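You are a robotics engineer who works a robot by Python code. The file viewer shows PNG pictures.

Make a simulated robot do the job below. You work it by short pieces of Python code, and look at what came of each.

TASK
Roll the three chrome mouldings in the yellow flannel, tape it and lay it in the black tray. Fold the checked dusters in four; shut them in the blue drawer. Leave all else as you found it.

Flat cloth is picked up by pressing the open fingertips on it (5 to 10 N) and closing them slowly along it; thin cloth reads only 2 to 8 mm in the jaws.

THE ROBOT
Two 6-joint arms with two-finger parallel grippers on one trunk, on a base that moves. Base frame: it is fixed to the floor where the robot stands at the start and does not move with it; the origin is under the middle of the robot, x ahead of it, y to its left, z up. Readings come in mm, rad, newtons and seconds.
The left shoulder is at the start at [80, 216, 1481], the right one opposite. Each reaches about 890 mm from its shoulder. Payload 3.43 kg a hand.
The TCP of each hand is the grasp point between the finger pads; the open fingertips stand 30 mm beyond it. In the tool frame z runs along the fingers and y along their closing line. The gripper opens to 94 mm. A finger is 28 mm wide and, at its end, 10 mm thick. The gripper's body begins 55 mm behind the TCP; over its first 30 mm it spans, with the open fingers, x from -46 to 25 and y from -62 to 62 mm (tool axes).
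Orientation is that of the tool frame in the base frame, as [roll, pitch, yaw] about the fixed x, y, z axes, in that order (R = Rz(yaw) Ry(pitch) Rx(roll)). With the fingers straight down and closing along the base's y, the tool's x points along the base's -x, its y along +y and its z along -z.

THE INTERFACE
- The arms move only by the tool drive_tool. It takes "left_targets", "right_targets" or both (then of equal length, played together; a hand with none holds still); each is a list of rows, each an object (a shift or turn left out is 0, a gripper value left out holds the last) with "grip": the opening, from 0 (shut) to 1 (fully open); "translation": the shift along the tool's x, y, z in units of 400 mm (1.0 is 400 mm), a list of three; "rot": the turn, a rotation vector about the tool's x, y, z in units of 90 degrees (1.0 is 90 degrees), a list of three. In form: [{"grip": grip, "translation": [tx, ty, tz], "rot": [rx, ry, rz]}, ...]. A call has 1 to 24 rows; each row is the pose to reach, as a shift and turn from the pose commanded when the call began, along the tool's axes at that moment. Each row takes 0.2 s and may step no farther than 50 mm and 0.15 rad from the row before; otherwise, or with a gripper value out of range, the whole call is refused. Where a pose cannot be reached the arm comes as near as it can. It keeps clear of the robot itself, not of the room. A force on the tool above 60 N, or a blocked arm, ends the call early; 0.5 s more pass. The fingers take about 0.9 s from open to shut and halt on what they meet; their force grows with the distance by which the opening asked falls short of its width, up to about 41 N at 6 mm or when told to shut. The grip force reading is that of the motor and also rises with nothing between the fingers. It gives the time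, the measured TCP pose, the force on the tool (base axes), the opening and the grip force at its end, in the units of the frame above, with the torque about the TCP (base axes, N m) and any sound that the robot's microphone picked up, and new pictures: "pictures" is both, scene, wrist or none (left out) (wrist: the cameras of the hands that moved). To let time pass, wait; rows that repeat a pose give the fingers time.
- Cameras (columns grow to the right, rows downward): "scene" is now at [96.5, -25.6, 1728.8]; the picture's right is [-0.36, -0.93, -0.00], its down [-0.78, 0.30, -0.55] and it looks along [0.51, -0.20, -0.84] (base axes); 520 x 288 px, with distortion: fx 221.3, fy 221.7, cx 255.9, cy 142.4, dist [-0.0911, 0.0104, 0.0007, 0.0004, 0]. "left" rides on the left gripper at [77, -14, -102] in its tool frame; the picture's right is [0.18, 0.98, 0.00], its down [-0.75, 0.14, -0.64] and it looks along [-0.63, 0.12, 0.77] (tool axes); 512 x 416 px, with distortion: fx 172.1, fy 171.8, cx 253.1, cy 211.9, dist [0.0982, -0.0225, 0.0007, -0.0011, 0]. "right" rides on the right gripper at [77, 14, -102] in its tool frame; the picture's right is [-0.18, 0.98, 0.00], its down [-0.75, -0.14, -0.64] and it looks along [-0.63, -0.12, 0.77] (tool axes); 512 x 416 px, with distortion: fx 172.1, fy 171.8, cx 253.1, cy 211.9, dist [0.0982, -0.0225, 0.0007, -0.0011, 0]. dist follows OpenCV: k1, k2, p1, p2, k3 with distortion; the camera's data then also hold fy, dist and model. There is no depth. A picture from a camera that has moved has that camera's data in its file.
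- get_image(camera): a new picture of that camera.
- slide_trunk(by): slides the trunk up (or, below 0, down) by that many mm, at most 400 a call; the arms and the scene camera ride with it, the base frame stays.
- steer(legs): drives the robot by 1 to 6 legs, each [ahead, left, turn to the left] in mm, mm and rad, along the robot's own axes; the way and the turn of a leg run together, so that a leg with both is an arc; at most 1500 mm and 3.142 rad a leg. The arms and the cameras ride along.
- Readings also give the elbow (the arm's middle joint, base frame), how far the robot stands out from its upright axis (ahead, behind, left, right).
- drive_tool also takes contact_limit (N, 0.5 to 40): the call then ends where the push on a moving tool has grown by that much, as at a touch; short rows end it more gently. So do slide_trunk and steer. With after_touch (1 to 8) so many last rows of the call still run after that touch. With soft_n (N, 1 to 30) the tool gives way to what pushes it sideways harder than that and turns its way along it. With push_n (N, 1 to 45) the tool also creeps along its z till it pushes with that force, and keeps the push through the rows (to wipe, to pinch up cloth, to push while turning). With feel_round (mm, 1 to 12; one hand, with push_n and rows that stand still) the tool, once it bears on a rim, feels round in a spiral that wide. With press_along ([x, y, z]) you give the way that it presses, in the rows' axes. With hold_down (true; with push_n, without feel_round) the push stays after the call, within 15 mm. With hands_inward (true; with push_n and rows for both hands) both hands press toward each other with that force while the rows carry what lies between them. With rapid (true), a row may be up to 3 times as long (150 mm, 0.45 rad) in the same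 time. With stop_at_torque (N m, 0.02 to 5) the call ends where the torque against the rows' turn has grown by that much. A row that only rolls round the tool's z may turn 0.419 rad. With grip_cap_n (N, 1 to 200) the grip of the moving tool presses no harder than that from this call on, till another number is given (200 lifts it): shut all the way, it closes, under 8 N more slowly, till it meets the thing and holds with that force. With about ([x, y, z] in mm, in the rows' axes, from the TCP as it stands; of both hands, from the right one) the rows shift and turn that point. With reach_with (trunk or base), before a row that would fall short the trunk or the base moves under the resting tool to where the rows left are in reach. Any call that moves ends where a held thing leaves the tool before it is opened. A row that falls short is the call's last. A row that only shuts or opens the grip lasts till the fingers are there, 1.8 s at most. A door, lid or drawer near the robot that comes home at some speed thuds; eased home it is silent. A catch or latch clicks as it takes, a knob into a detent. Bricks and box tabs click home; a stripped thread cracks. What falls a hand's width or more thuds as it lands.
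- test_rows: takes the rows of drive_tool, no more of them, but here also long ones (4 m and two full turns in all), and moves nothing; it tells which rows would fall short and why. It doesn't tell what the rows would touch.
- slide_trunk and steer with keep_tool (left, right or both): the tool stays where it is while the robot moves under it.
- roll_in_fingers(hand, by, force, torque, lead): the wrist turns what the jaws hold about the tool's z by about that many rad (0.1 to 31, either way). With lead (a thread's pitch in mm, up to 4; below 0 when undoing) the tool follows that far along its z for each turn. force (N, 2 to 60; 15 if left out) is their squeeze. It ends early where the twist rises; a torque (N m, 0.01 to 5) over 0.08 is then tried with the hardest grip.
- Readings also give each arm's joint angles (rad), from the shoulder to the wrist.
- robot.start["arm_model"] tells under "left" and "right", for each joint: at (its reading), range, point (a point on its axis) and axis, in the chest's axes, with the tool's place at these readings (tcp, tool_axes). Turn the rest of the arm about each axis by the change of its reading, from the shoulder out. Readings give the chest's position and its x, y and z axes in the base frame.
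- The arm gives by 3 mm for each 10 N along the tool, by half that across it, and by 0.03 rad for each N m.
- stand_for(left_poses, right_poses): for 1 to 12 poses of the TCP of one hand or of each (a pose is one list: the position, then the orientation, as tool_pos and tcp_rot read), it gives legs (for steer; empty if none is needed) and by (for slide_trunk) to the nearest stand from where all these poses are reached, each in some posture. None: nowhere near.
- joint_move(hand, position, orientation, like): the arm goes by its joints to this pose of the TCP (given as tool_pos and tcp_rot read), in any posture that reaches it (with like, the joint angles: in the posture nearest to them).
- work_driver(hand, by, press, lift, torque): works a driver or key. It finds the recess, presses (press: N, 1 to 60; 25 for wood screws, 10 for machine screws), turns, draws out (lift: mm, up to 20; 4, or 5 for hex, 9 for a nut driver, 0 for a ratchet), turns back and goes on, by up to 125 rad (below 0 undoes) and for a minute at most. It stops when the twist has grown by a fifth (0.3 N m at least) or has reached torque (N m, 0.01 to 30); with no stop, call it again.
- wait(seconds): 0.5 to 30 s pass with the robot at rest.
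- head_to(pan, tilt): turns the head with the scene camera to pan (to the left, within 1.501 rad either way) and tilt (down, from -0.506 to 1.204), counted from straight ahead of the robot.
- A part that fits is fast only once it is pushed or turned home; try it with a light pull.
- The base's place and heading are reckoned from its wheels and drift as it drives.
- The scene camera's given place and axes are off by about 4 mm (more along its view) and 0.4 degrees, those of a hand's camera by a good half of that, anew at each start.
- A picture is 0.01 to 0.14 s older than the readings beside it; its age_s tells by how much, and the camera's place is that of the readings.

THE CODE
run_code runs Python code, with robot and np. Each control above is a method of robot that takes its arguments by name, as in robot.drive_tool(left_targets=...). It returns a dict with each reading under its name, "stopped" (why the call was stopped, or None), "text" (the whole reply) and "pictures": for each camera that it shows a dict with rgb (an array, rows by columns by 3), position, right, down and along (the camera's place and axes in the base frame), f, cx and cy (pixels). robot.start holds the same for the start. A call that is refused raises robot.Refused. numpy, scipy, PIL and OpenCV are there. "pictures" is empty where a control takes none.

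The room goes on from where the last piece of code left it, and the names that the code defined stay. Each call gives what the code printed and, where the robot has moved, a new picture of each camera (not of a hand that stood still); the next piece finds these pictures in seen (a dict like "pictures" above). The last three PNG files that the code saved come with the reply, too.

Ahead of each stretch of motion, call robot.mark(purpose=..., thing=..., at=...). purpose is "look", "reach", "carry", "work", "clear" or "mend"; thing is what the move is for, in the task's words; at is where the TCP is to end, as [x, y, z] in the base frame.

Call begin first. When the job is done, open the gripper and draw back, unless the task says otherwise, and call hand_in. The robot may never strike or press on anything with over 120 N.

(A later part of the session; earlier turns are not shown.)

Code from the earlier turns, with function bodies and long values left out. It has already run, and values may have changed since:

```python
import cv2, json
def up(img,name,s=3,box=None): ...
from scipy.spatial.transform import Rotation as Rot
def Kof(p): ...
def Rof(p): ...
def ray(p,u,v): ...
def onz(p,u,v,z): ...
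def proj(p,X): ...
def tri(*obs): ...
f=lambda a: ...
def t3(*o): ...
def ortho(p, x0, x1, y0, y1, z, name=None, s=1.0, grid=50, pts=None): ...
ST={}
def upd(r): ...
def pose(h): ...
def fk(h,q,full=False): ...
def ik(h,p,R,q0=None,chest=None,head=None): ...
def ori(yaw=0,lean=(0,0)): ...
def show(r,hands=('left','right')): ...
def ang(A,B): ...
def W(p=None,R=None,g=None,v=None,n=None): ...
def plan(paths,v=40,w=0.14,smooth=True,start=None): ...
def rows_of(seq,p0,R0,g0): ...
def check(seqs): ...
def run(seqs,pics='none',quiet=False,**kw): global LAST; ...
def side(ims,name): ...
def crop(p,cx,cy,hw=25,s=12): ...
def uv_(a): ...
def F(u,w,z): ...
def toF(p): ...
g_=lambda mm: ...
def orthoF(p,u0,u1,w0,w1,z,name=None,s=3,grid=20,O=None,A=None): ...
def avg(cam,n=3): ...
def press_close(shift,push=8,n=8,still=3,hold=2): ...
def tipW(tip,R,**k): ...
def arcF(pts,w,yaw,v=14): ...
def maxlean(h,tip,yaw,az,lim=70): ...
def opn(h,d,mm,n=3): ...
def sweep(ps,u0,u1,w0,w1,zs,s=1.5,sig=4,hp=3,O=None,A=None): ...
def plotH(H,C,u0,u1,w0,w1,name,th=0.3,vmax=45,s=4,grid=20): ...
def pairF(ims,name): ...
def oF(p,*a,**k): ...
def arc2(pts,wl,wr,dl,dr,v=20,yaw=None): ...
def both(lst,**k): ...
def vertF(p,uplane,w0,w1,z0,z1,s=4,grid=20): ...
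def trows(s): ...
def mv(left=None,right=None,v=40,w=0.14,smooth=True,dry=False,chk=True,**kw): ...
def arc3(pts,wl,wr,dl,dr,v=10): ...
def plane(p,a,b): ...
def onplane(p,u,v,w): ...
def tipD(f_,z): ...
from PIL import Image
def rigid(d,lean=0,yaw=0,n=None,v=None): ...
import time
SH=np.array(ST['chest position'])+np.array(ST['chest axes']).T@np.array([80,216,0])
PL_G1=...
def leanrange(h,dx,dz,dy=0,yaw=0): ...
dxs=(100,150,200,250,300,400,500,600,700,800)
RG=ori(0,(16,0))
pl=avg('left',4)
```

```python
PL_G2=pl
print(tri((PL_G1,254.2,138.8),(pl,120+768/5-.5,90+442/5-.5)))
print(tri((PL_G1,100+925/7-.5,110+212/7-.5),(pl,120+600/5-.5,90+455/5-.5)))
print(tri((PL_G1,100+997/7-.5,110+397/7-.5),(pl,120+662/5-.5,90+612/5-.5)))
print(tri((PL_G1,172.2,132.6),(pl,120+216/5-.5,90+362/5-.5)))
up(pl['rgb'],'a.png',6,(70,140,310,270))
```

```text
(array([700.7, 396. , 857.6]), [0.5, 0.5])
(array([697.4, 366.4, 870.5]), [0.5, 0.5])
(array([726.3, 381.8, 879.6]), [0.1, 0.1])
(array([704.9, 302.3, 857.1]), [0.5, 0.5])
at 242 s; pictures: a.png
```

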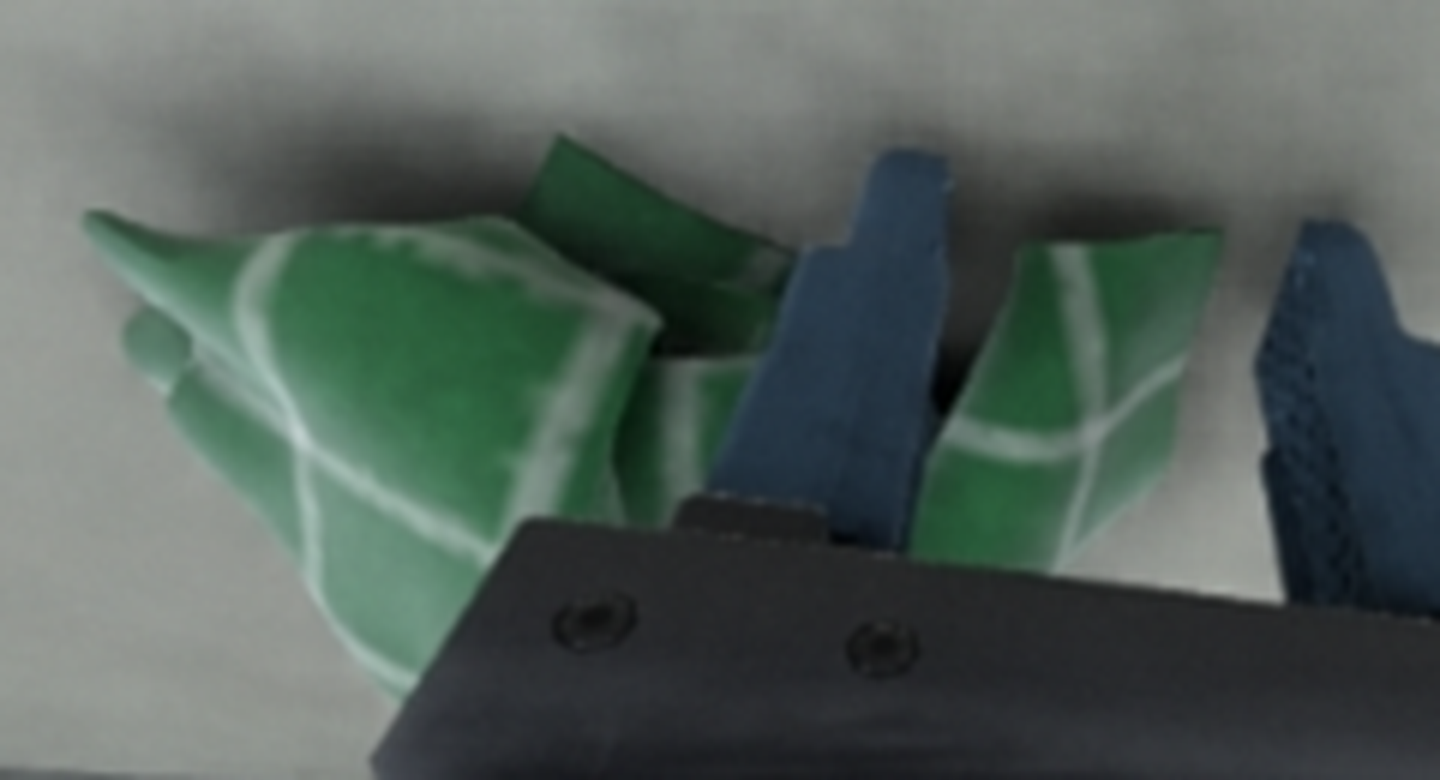

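```python
r=mv(left=[W(g=0,n=5),W(n=2)],smooth=False)
L=[tipW([712,370,930],ori(0,(20,5)),v=25),tipW([735,320,1060],ori(10,(38,20))),tipW([750,260,1170],ori(15,(55,25)))]
if ST['left_opening']>0.8 and mv(left=L,dry=True):
    robot.mark(purpose='work',thing='green checked duster: lift to unfurl',at=[728,250,1187])
    r=mv(left=L)
pl=avg('left',3);ps=avg('scene',4);pr=avg('right',3)
up(ps['rgb'],'a.png',4,(0,40,220,260))
```

```text
t 248.6 stopped: None
  left [697.8, 381.0, 895.3] [3.138, 0.281, 3.14] F [0.1, 2.1, 2.2] open 2.9 gf 10.3 q [0.92, 0.73, 0.0, 0.81, 0.22, -1.36, -0.89]
  >> left joints allow a turn about the tool's z of: [2.094, -3.84]
every row is in reach
check left 11 rows; bad [] max joint step 0.18 end q [0.71, 0.42, 0.0, 2.09, 0.18, -1.57, -0.3]
t 251.4 stopped: None
  left [729.3, 250.5, 1186.8] [2.906, 0.929, -2.997] F [0.3, 2.1, -2.8] open 2.9 gf 9.0 q [0.7, 0.43, 0.0, 2.09, 0.17, -1.58, -0.3]
  >> left joints allow a turn about the tool's z of: [2.618, -3.316]
at 252 s; pictures: scene, left, a.png
```

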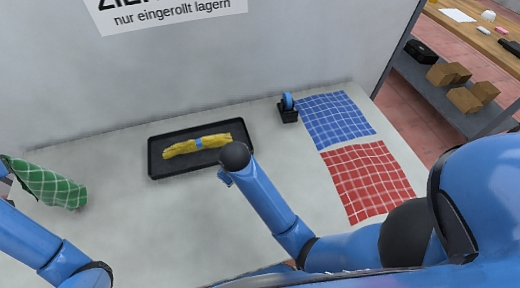

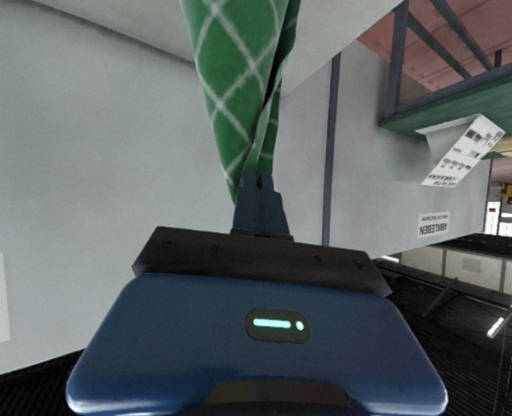

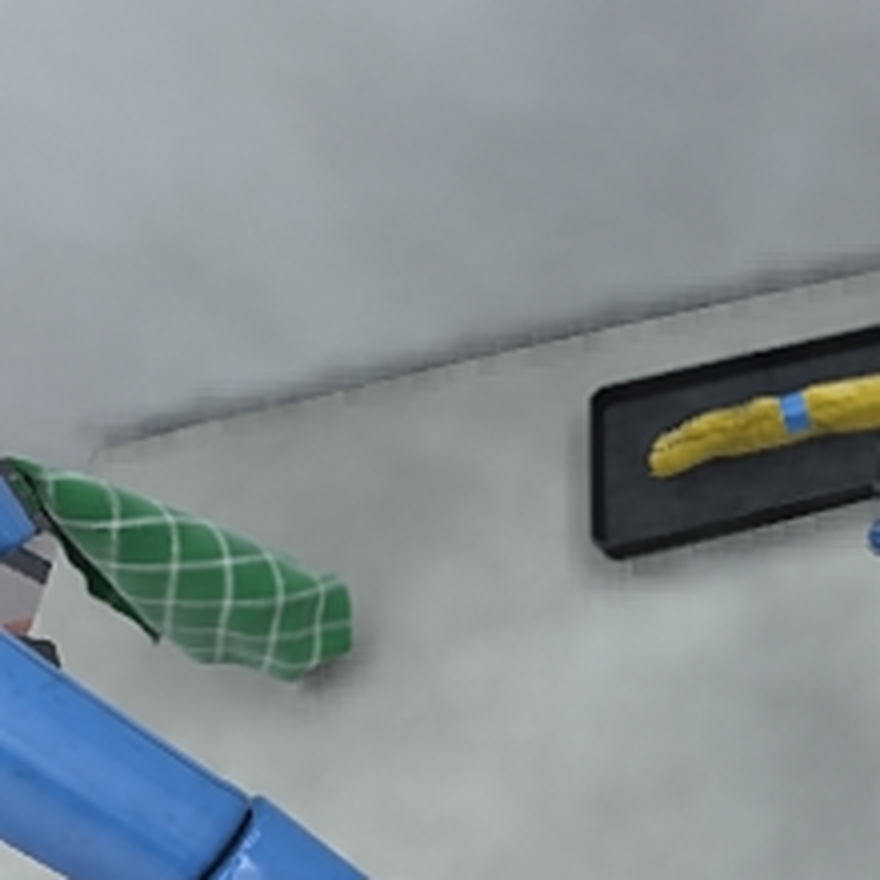

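```python
robot.mark(purpose='carry',thing='green checked duster to the free middle of the bench',at=[590,-90,1305])
r=robot.slide_trunk(by=118);upd(r)
r=robot.steer(legs=[[-180,0,0]]);show(r);print(r['robot x, y, heading'],r['chest position'],r['trunk travel left (down, up)'])
ps=avg('scene',4);up(ps['rgb'],'a.png',4,(0,40,220,260))
```

```text
t 255.8 stopped: None
  left [537.3, 263.9, 1305.2] [2.899, 0.939, -2.997] F [0.4, 0.5, -2.2] open 2.9 gf 9.8 q [0.7, 0.42, 0.0, 2.09, 0.18, -1.57, -0.3]
  right [423.1, -337.4, 1099.4] [-2.998, 0.248, -2.594] F [-1.9, -1.9, 3.7] open 50.6 gf 0.2 q [-0.48, 0.08, 0.0, 2.1, -0.12, -1.92, -0.16]
[-23.9, -261.3, -0.051] [-20.7, -263.8, 1502.1] [-834.0, 6.0]
at 256 s; pictures: scene, right, left, a.png
```

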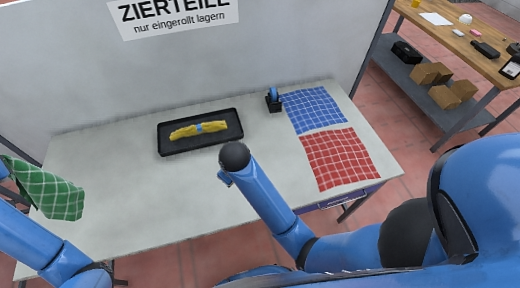

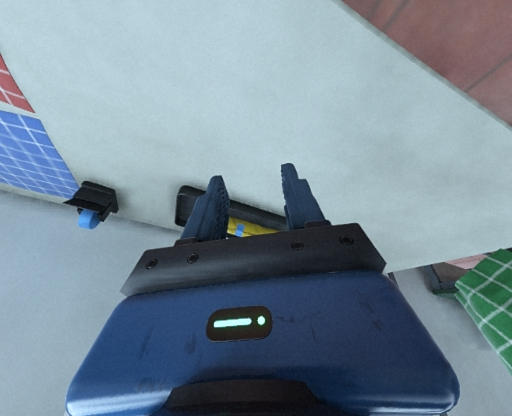

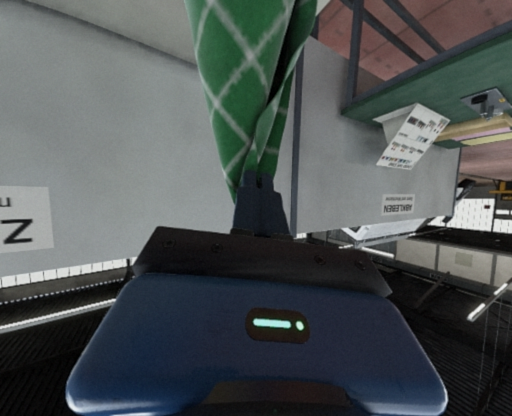

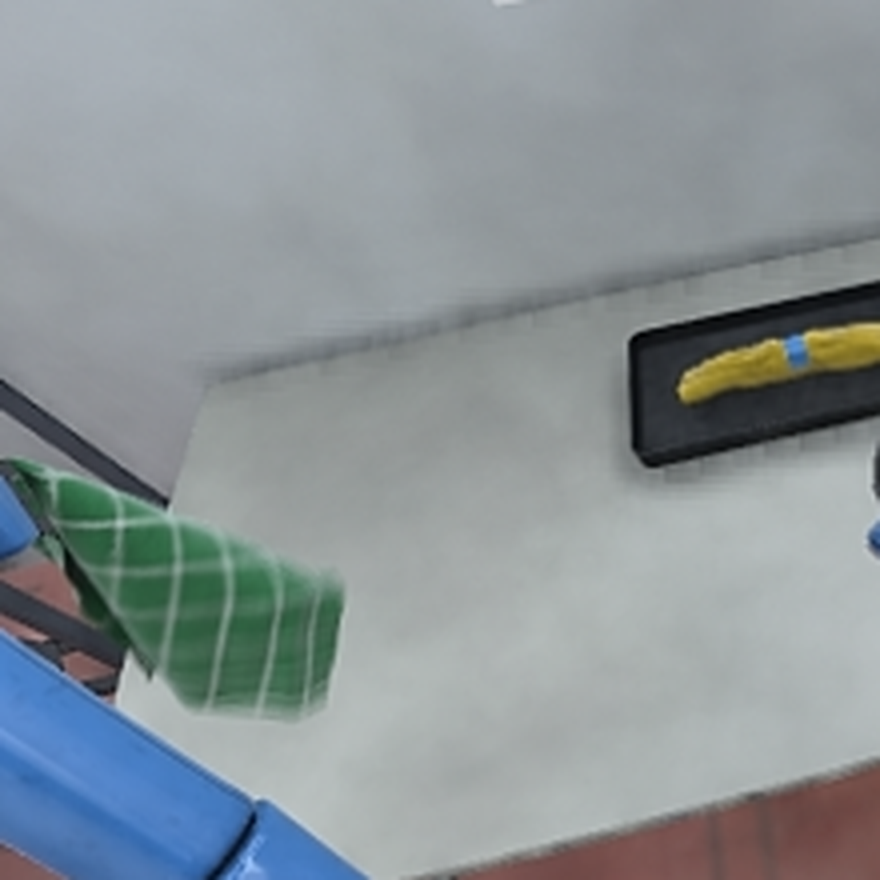

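```python
L=[tipW([610,120,1288],ori(20,(55,28))),tipW([620,-110,1288],ori(25,(55,30)))]
Rr=[tipW([450,-340,1040],ori(40,(40,30))),tipW([480,-310,1000],ori(50,(60,50)),g=g_(60))]
if mv(left=L,right=Rr,dry=True,v=30):
    r=mv(left=L,right=Rr,v=30)
    pl=avg('left',3);ps=avg('scene',4);pr=avg('right',3)
    up(ps['rgb'],'a.png',5,(60,30,280,230));up(pr['rgb'],'b.png',3,(60,0,450,300))
```

```text
every row is in reach
check left 14 rows; bad [] max joint step 0.08 end q [-0.33, 0.45, 0.0, 2.04, -0.71, -1.72, 0.42]
check right 14 rows; bad [] max joint step 0.11 end q [-0.1, -0.15, 0.0, 1.77, 0.87, -0.97, -1.08]
t 262.5 stopped: None
  left [601.9, -122.6, 1304.2] [3.007, 0.951, -2.779] F [0.0, 2.1, -2.2] open 2.9 gf 9.5 q [-0.34, 0.45, 0.0, 2.04, -0.71, -1.72, 0.41]
  right [464.9, -330.1, 1014.1] [-3.14, 1.046, -2.264] F [-0.4, -1.8, 3.5] open 60.5 gf 0.0 q [-0.1, -0.16, 0.0, 1.78, 0.87, -0.97, -1.09]
  >> left joints allow a turn about the tool's z of: [3.316, -2.443] | right joints allow a turn about the tool's z of: [4.014, -1.92]
at 263 s; pictures: scene, right, left, a.png, b.png
```

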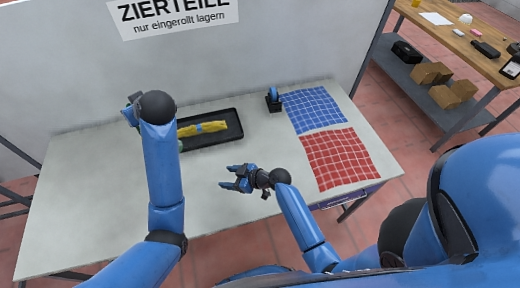

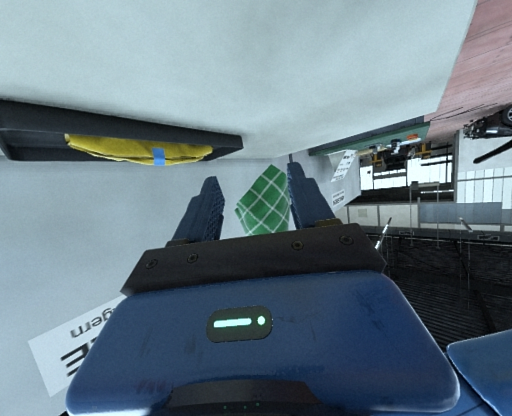

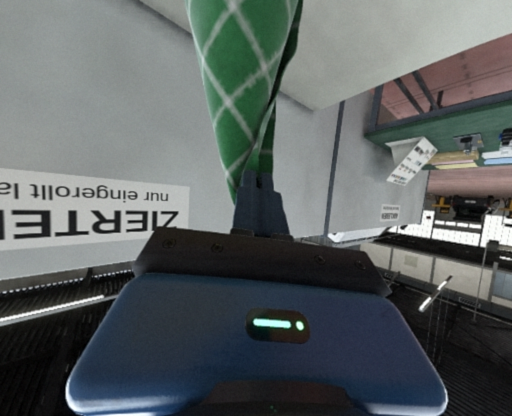

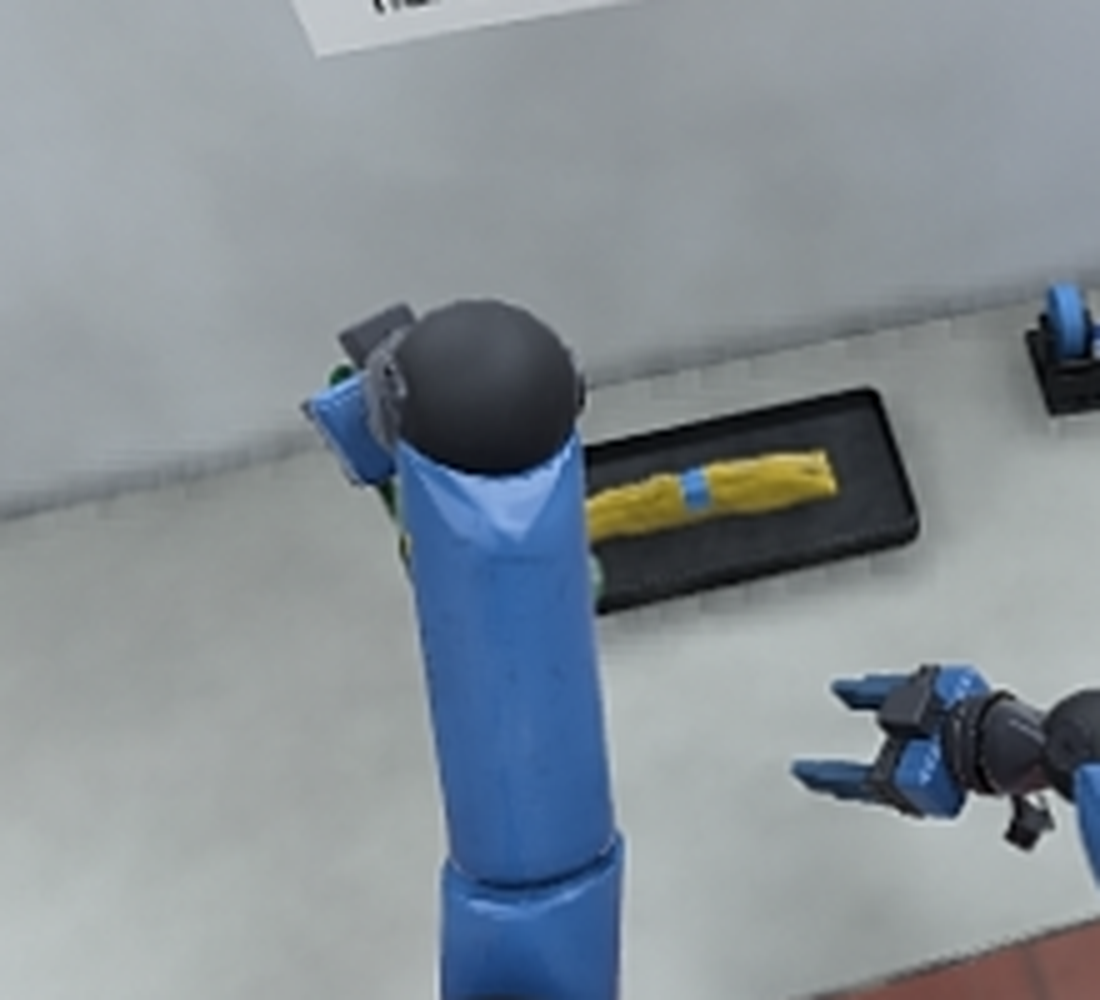

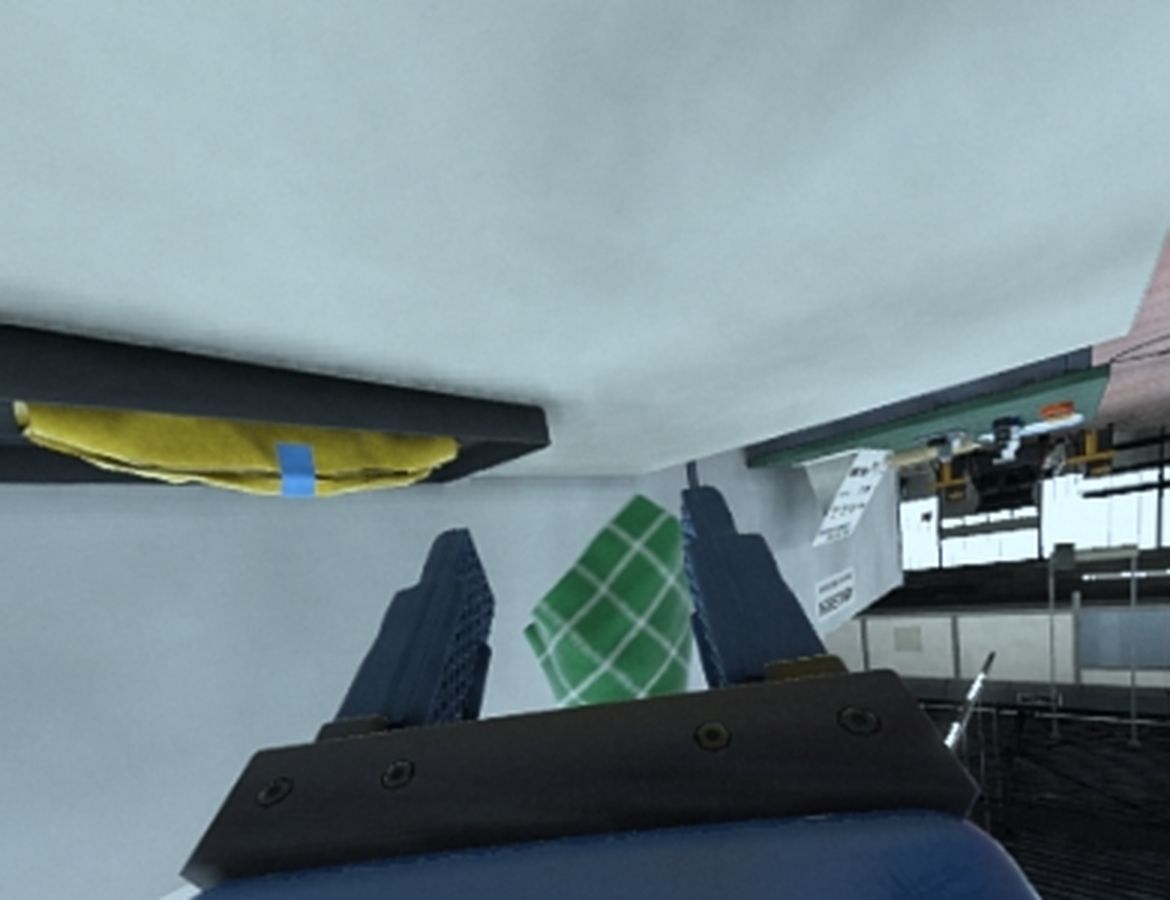

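```python
pr=avg('right',4);pl=avg('left',4);PR_G3=pr;PL_G3=pl
def ondist(p,u,v,xy):
    o,d=ray(p,u,v);t=np.dot(np.array(xy)-o[:2],d[:2])/np.dot(d[:2],d[:2]);return (o+t*d).round(1)
print(pr['position'])
for u,v in ((272.3,164.6),(235,209),(237,203),(288,175)): print(ondist(pr,u,v,(620,-110)))
def rot180(p,name,s,box):
    im=p['rgb'][box[1]:box[3],box[0]:box[2]][::-1,::-1];up(np.ascontiguousarray(im),name,s)
rot180(pr,'a.png',10,(215,145,315,245));rot180(pl,'b.png',4,(160,0,340,240))
```

```text
[ 372.2 -417.2  998.6]
[ 616.7 -107.4  965.9]
[ 676.8 -184.2 1048.4]
[ 673.9 -177.9 1036. ]
[591.2 -90.7 993.6]
at 266 s; pictures: a.png, b.png
```

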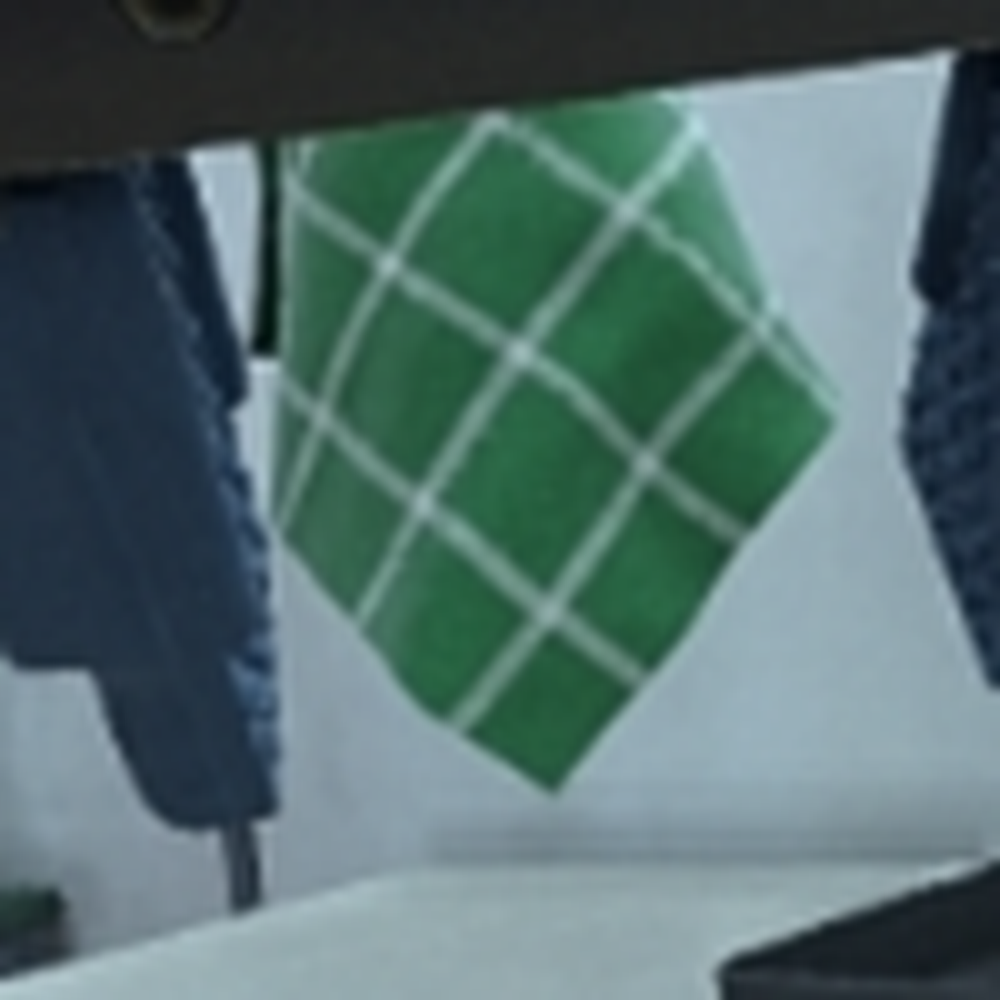

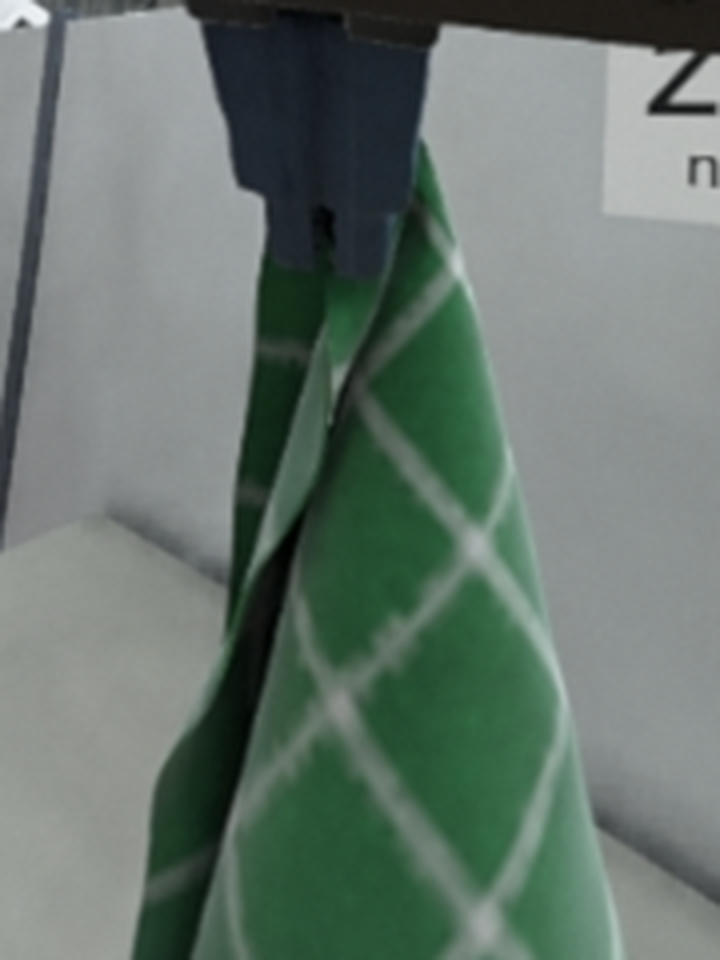

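```python
L=[tipW([635,-140,1285],ori(-20,(56,-18))),tipW([630,-180,1280],ori(-85,(62,-85)))]
Rr=[tipW([510,-370,1030],ori(60,(64,60)),g=g_(75)),tipW([560,-400,1060],ori(75,(70,75)),g=g_(90))]
robot.mark(purpose='work',thing='green checked duster: turn its open side to the right hand',at=[628,-154,1294])
if mv(left=L,right=Rr,dry=True,v=30,w=.11):
    r=mv(left=L,right=Rr,v=30,w=.11)
    pl=avg('left',1);ps=avg('scene',1);pr=avg('right',1)
    pl=avg('left',3);ps=avg('scene',3);pr=avg('right',3)
    up(ps['rgb'],'a.png',7,(120,60,280,220));rot180(pr,'b.png',6,(180,90,340,250))
```

```text
every row is in reach
check left 19 rows; bad [] max joint step 0.13 end q [0.19, 0.69, 0.0, 1.46, 1.18, -1.88, -1.06]
check right 19 rows; bad [] max joint step 0.05 end q [0.23, 0.33, 0.0, 1.26, 1.22, -1.6, -1.56]
t 270.6 stopped: None
  left [626.8, -153.1, 1294.2] [3.14, 1.086, 1.658] F [-1.8, -0.5, 0.9] open 2.9 gf 9.6 q [0.2, 0.69, 0.0, 1.46, 1.18, -1.88, -1.06]
  right [552.4, -427.2, 1070.0] [3.124, 1.222, -1.854] F [-1.8, -1.2, 1.9] open 88.3 gf 0.0 q [0.23, 0.32, 0.0, 1.27, 1.22, -1.59, -1.55]
  >> left joints allow a turn about the tool's z of: [1.92, -4.014] | right joints allow a turn about the tool's z of: [4.538, -1.396]
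at 271 s; pictures: scene, right, left, a.png, b.png
```

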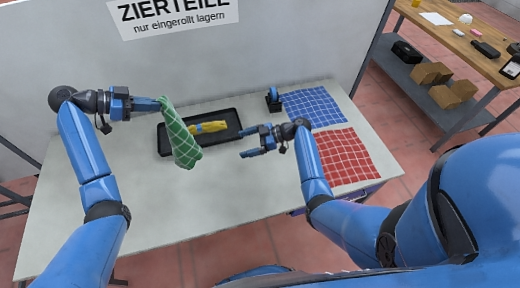

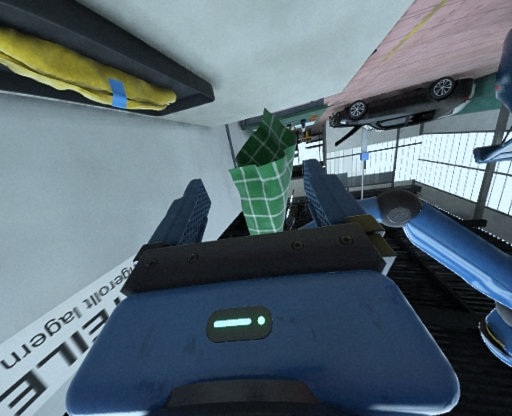

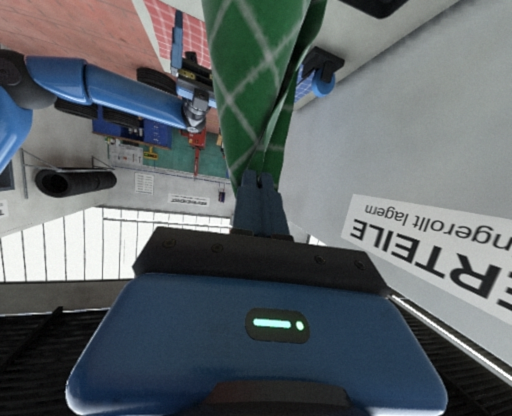

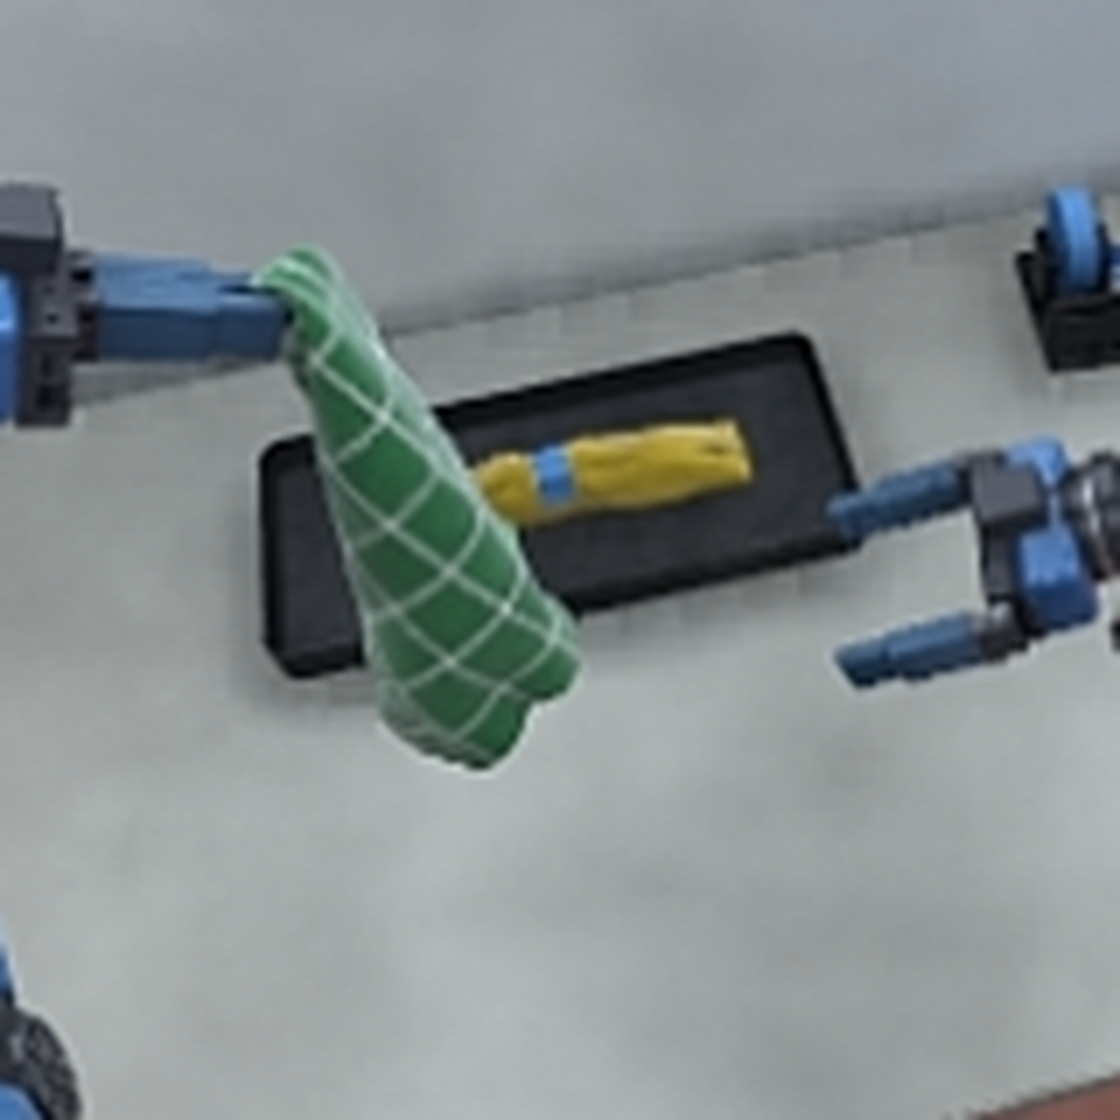

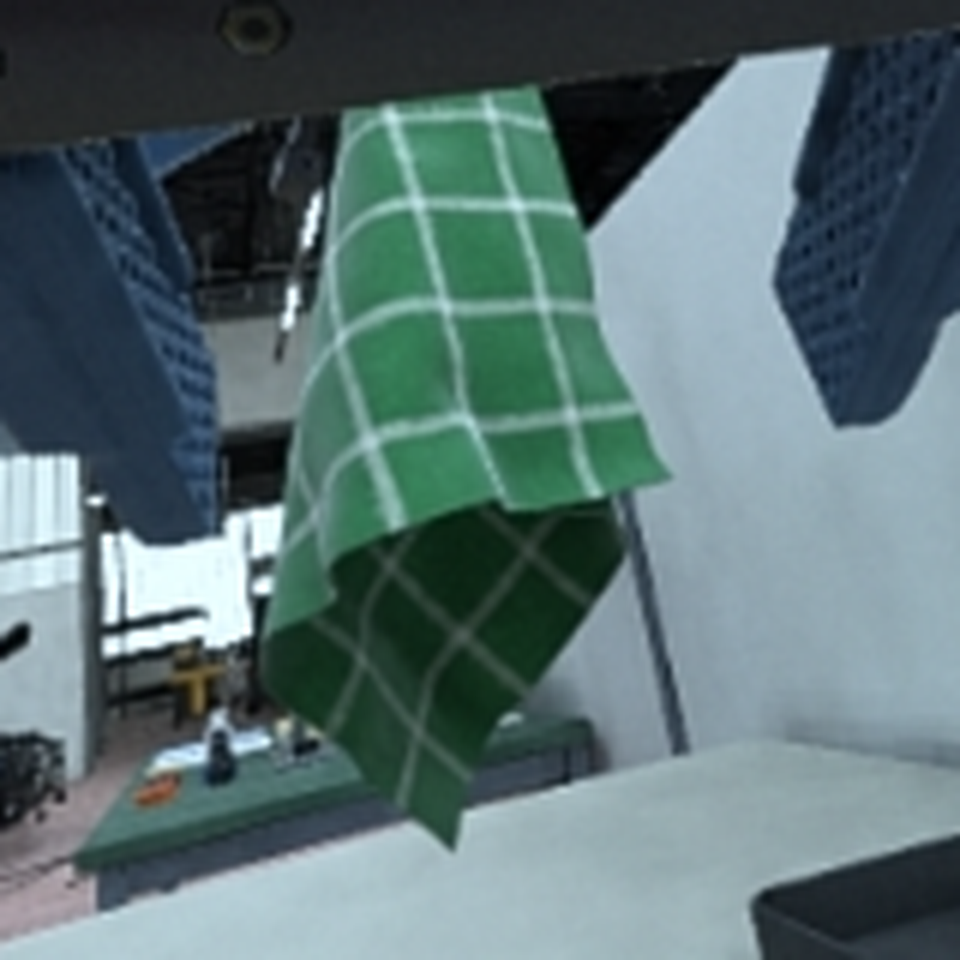

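```python
PR_G4=pr;PS_G4=ps;PL_G4=pl
a=tri((PL_G1,100+303/7-.5,110+452/7-.5),(PL_G2,70+300/6-.5,140+440/6-.5));b=tri((PL_G1,100+527/7-.5,110+525/7-.5),(PL_G2,70+495/6-.5,140+555/6-.5))
print(a,b,np.linalg.norm(a[0]-b[0]))
def rc(x,y): return (340-x/6-.5,250-y/6-.5)
pts={'corner':(670,478),'c1r1':(572,415),'c1r2':(543,308),'c1r3':(516,207),'c2r1':(466,419),'c2r2':(448,307),'c3r1':(372,440),'c3r2':(340,335),'c3b':(395,528),'bot':(453,850)}
s=10;box=(150,85,220,180)
im=np.array(Image.fromarray(ps['rgb'][box[1]:box[3],box[0]:box[2]]).resize(((box[2]-box[0])*s,(box[3]-box[1])*s),Image.LANCZOS));im0=im.copy()
for k,(x,y) in pts.items():
    o,d=ray(pr,*rc(x,y));ts=np.arange(260,461,20);P=o+ts[:,None]*d;uv=(proj(ps,P)+.5-box[:2])*s
    cv2.polylines(im,[uv.astype(np.int32)],False,(255,0,255),1)
    for t,q in zip(ts,uv):
        cv2.circle(im,tuple(int(v) for v in q),2,(255,255,0),-1)
    cv2.putText(im,k,tuple(int(v) for v in uv[0]),0,.45,(255,0,0),1)
side([im0,im],'a.png');print(pr['position'])
```

```text
(array([738.5, 271.4, 890.6]), [0.1, 0.1]) (array([735.3, 303.8, 907.2]), [1.3, 1.3]) 36.545314337134975
[ 506.4 -540.3 1032.3]
at 271 s; pictures: a.png
```

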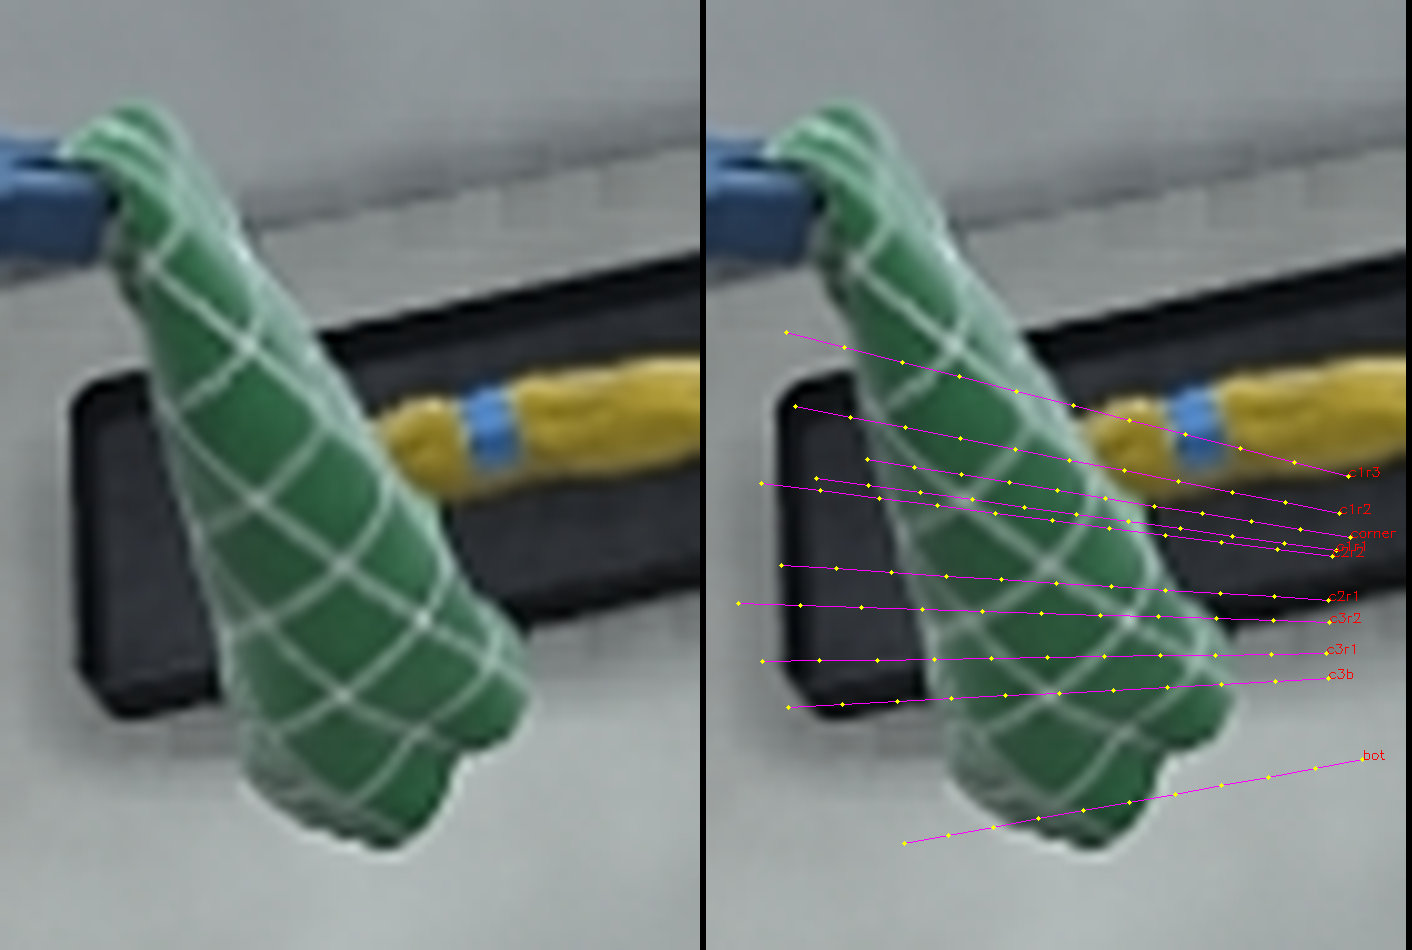

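```python
def roll(R,deg): return R@Rot.from_euler('z',deg,degrees=True).as_matrix()
L=[tipW([640,-185,1280],roll(ori(-100,(58,-100)),88))]
if mv(left=L,dry=True,v=30,w=.12):
    r=mv(left=L,v=30,w=.12)
    time.sleep(2)
    pl=avg('left',3);ps=avg('scene',3);pr=avg('right',3)
    up(ps['rgb'],'a.png',7,(120,60,280,220));rot180(pr,'b.png',6,(180,90,340,250))
```

```text
left hand would fall short: row 15 (row 15: joint 5 at its end (1 is at the shoulder); short by 1.0 mm and 0.105 rad; no clear posture reaches the last pose from here; it does with the base 0.0 mm ahead and 100.0 to the left; it does with the tool turned by [0.175, -0.122, 0.157] rad about the base axes; with reach_with the robot looks for a place from which the rows are in reach)
check left 15 rows; bad [(13, 2.5), (14, 4.6)] max joint step 0.12 end q [0.15, 0.87, 0.0, 1.14, 1.14, -2.01, -2.84]
at 271 s; pictures: scene
```

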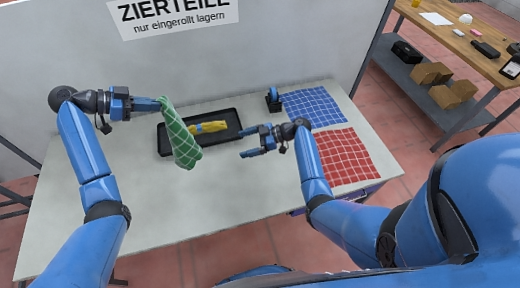

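```python
L=[tipW([636,-178,1278],roll(ori(-90,(61,-90)),90))]
if mv(left=L,dry=True,v=30,w=.12):
    r=mv(left=L,v=30,w=.12)
    time.sleep(2)
    pl=avg('left',3);ps=avg('scene',3);pr=avg('right',3)
    up(ps['rgb'],'a.png',7,(120,60,280,220));rot180(pr,'b.png',6,(180,90,340,250))
```

```text
every row is in reach
check left 14 rows; bad [] max joint step 0.12 end q [0.19, 0.76, 0.0, 1.34, 1.18, -1.93, -2.72]
t 274.4 stopped: None
  left [635.7, -152.1, 1292.1] [2.075, -0.004, 0.0] F [-1.6, 0.6, 2.6] open 2.9 gf 9.5 q [0.19, 0.76, 0.0, 1.34, 1.18, -1.93, -2.72]
  >> left joints allow a turn about the tool's z of: [0.175, -5.585]
at 277 s; pictures: scene, left, a.png, b.png
```

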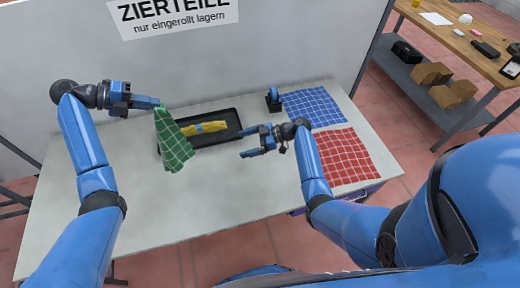

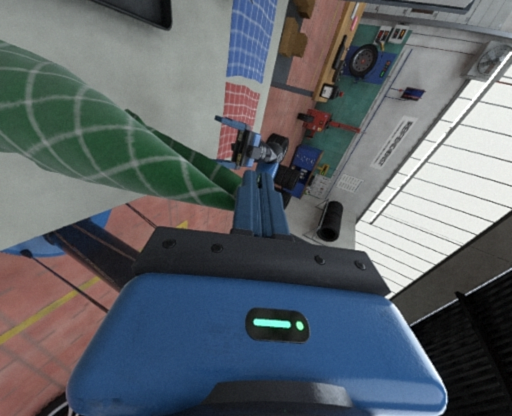

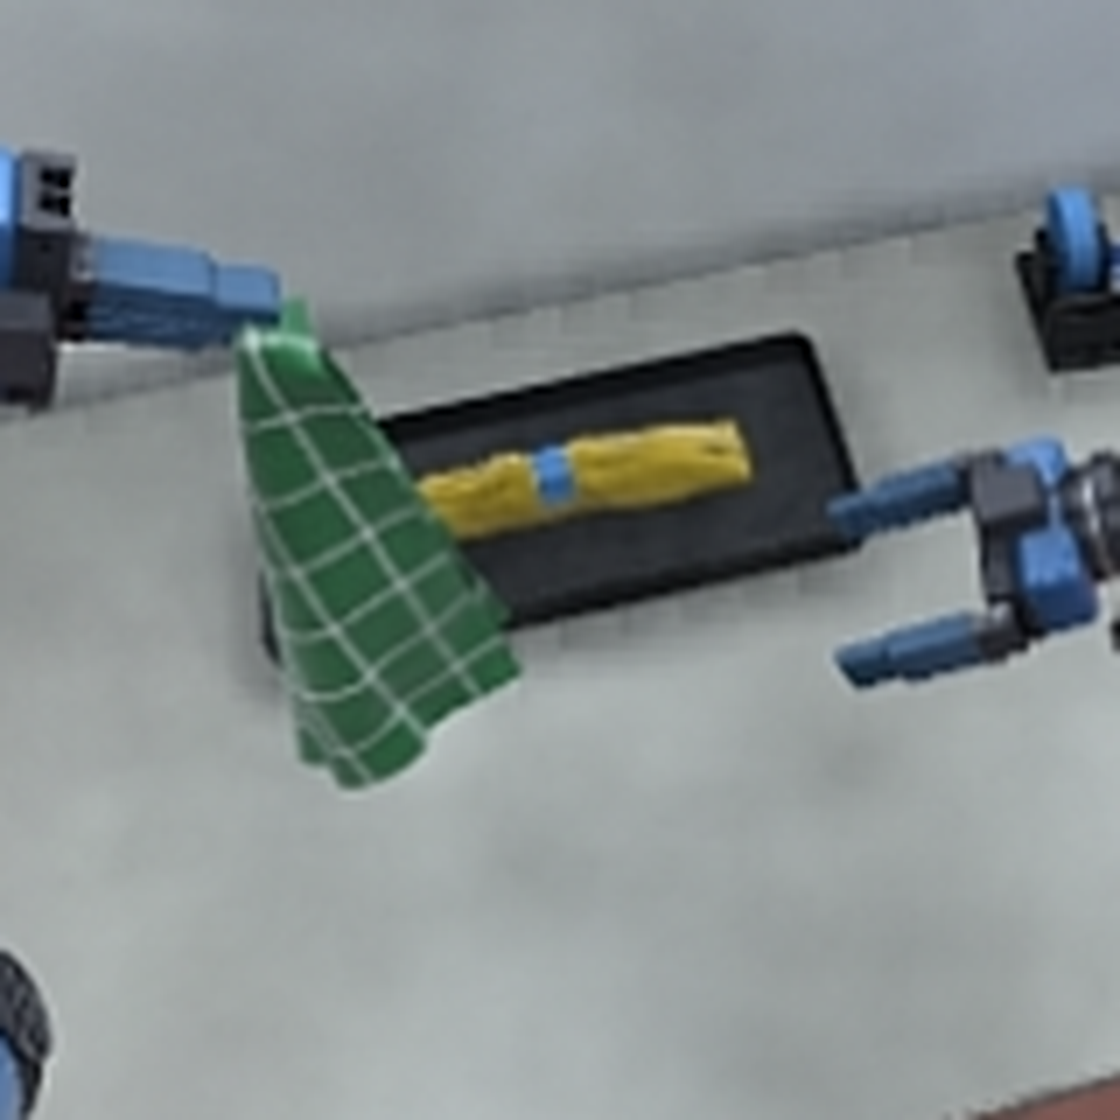

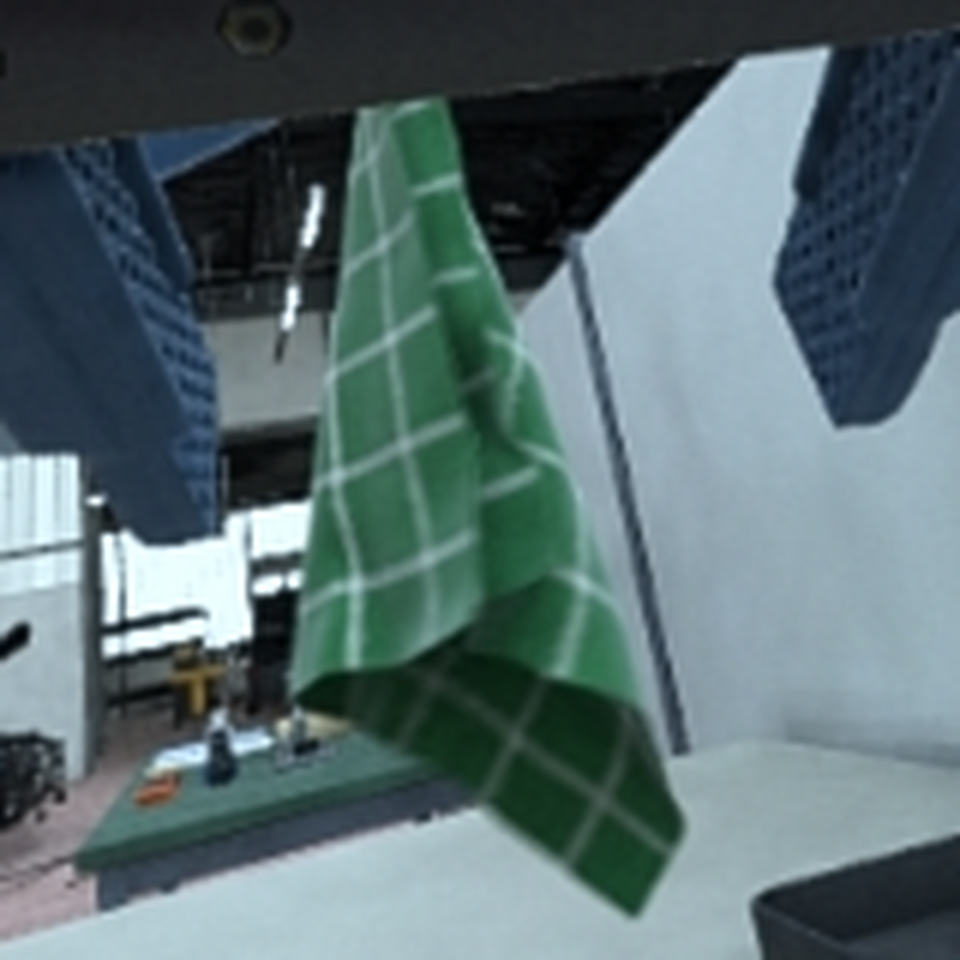

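```python
ps=avg('scene',6);pr=avg('right',6);pl=avg('left',4);PR_G5=pr;PS_G5=ps;PL_G5=pl
def sc(x,y): return (120+x/7-.5,60+y/7-.5)
for k,a,b in (('corner',(483,612),(522,671)),('2nd',(552,572),(511,614)),('c1r1',(424,560),(456,672)),('c2r1',(355,587),(398,702)),('c1r2',(404,445),(428,626)),('c1r3',(390,340),(398,581)),('c1r4',(382,245),(365,531)),('c1b',(437,640),(480,697))):
    print(k,tri((pr,*rc(*a)),(ps,*sc(*b))))
side([crop(ps,185,148,22,16),crop(pr,255,160,35,10)[::-1,::-1]],'a.png')
up(pl['rgb'],'b.png',4,(0,20,300,240))
```

```text
corner (array([ 599.4, -220.3, 1027.4]), [5.6, 5.6])
2nd (array([ 627. , -221.6, 1037.2]), [1.0, 1.0])
c1r1 (array([ 594.2, -187.4, 1047.6]), [3.3, 3.3])
c2r1 (array([ 580.9, -153.6, 1047. ]), [1.2, 1.2])
c1r2 (array([ 595.9, -183.5, 1087.7]), [0.9, 0.9])
c1r3 (array([ 597.6, -179.4, 1127. ]), [0.4, 0.4])
c1r4 (array([ 601. , -175.1, 1166. ]), [0.2, 0.2])
c1b (array([ 592.3, -193.8, 1022.7]), [4.3, 4.3])
at 280 s; pictures: a.png, b.png
```

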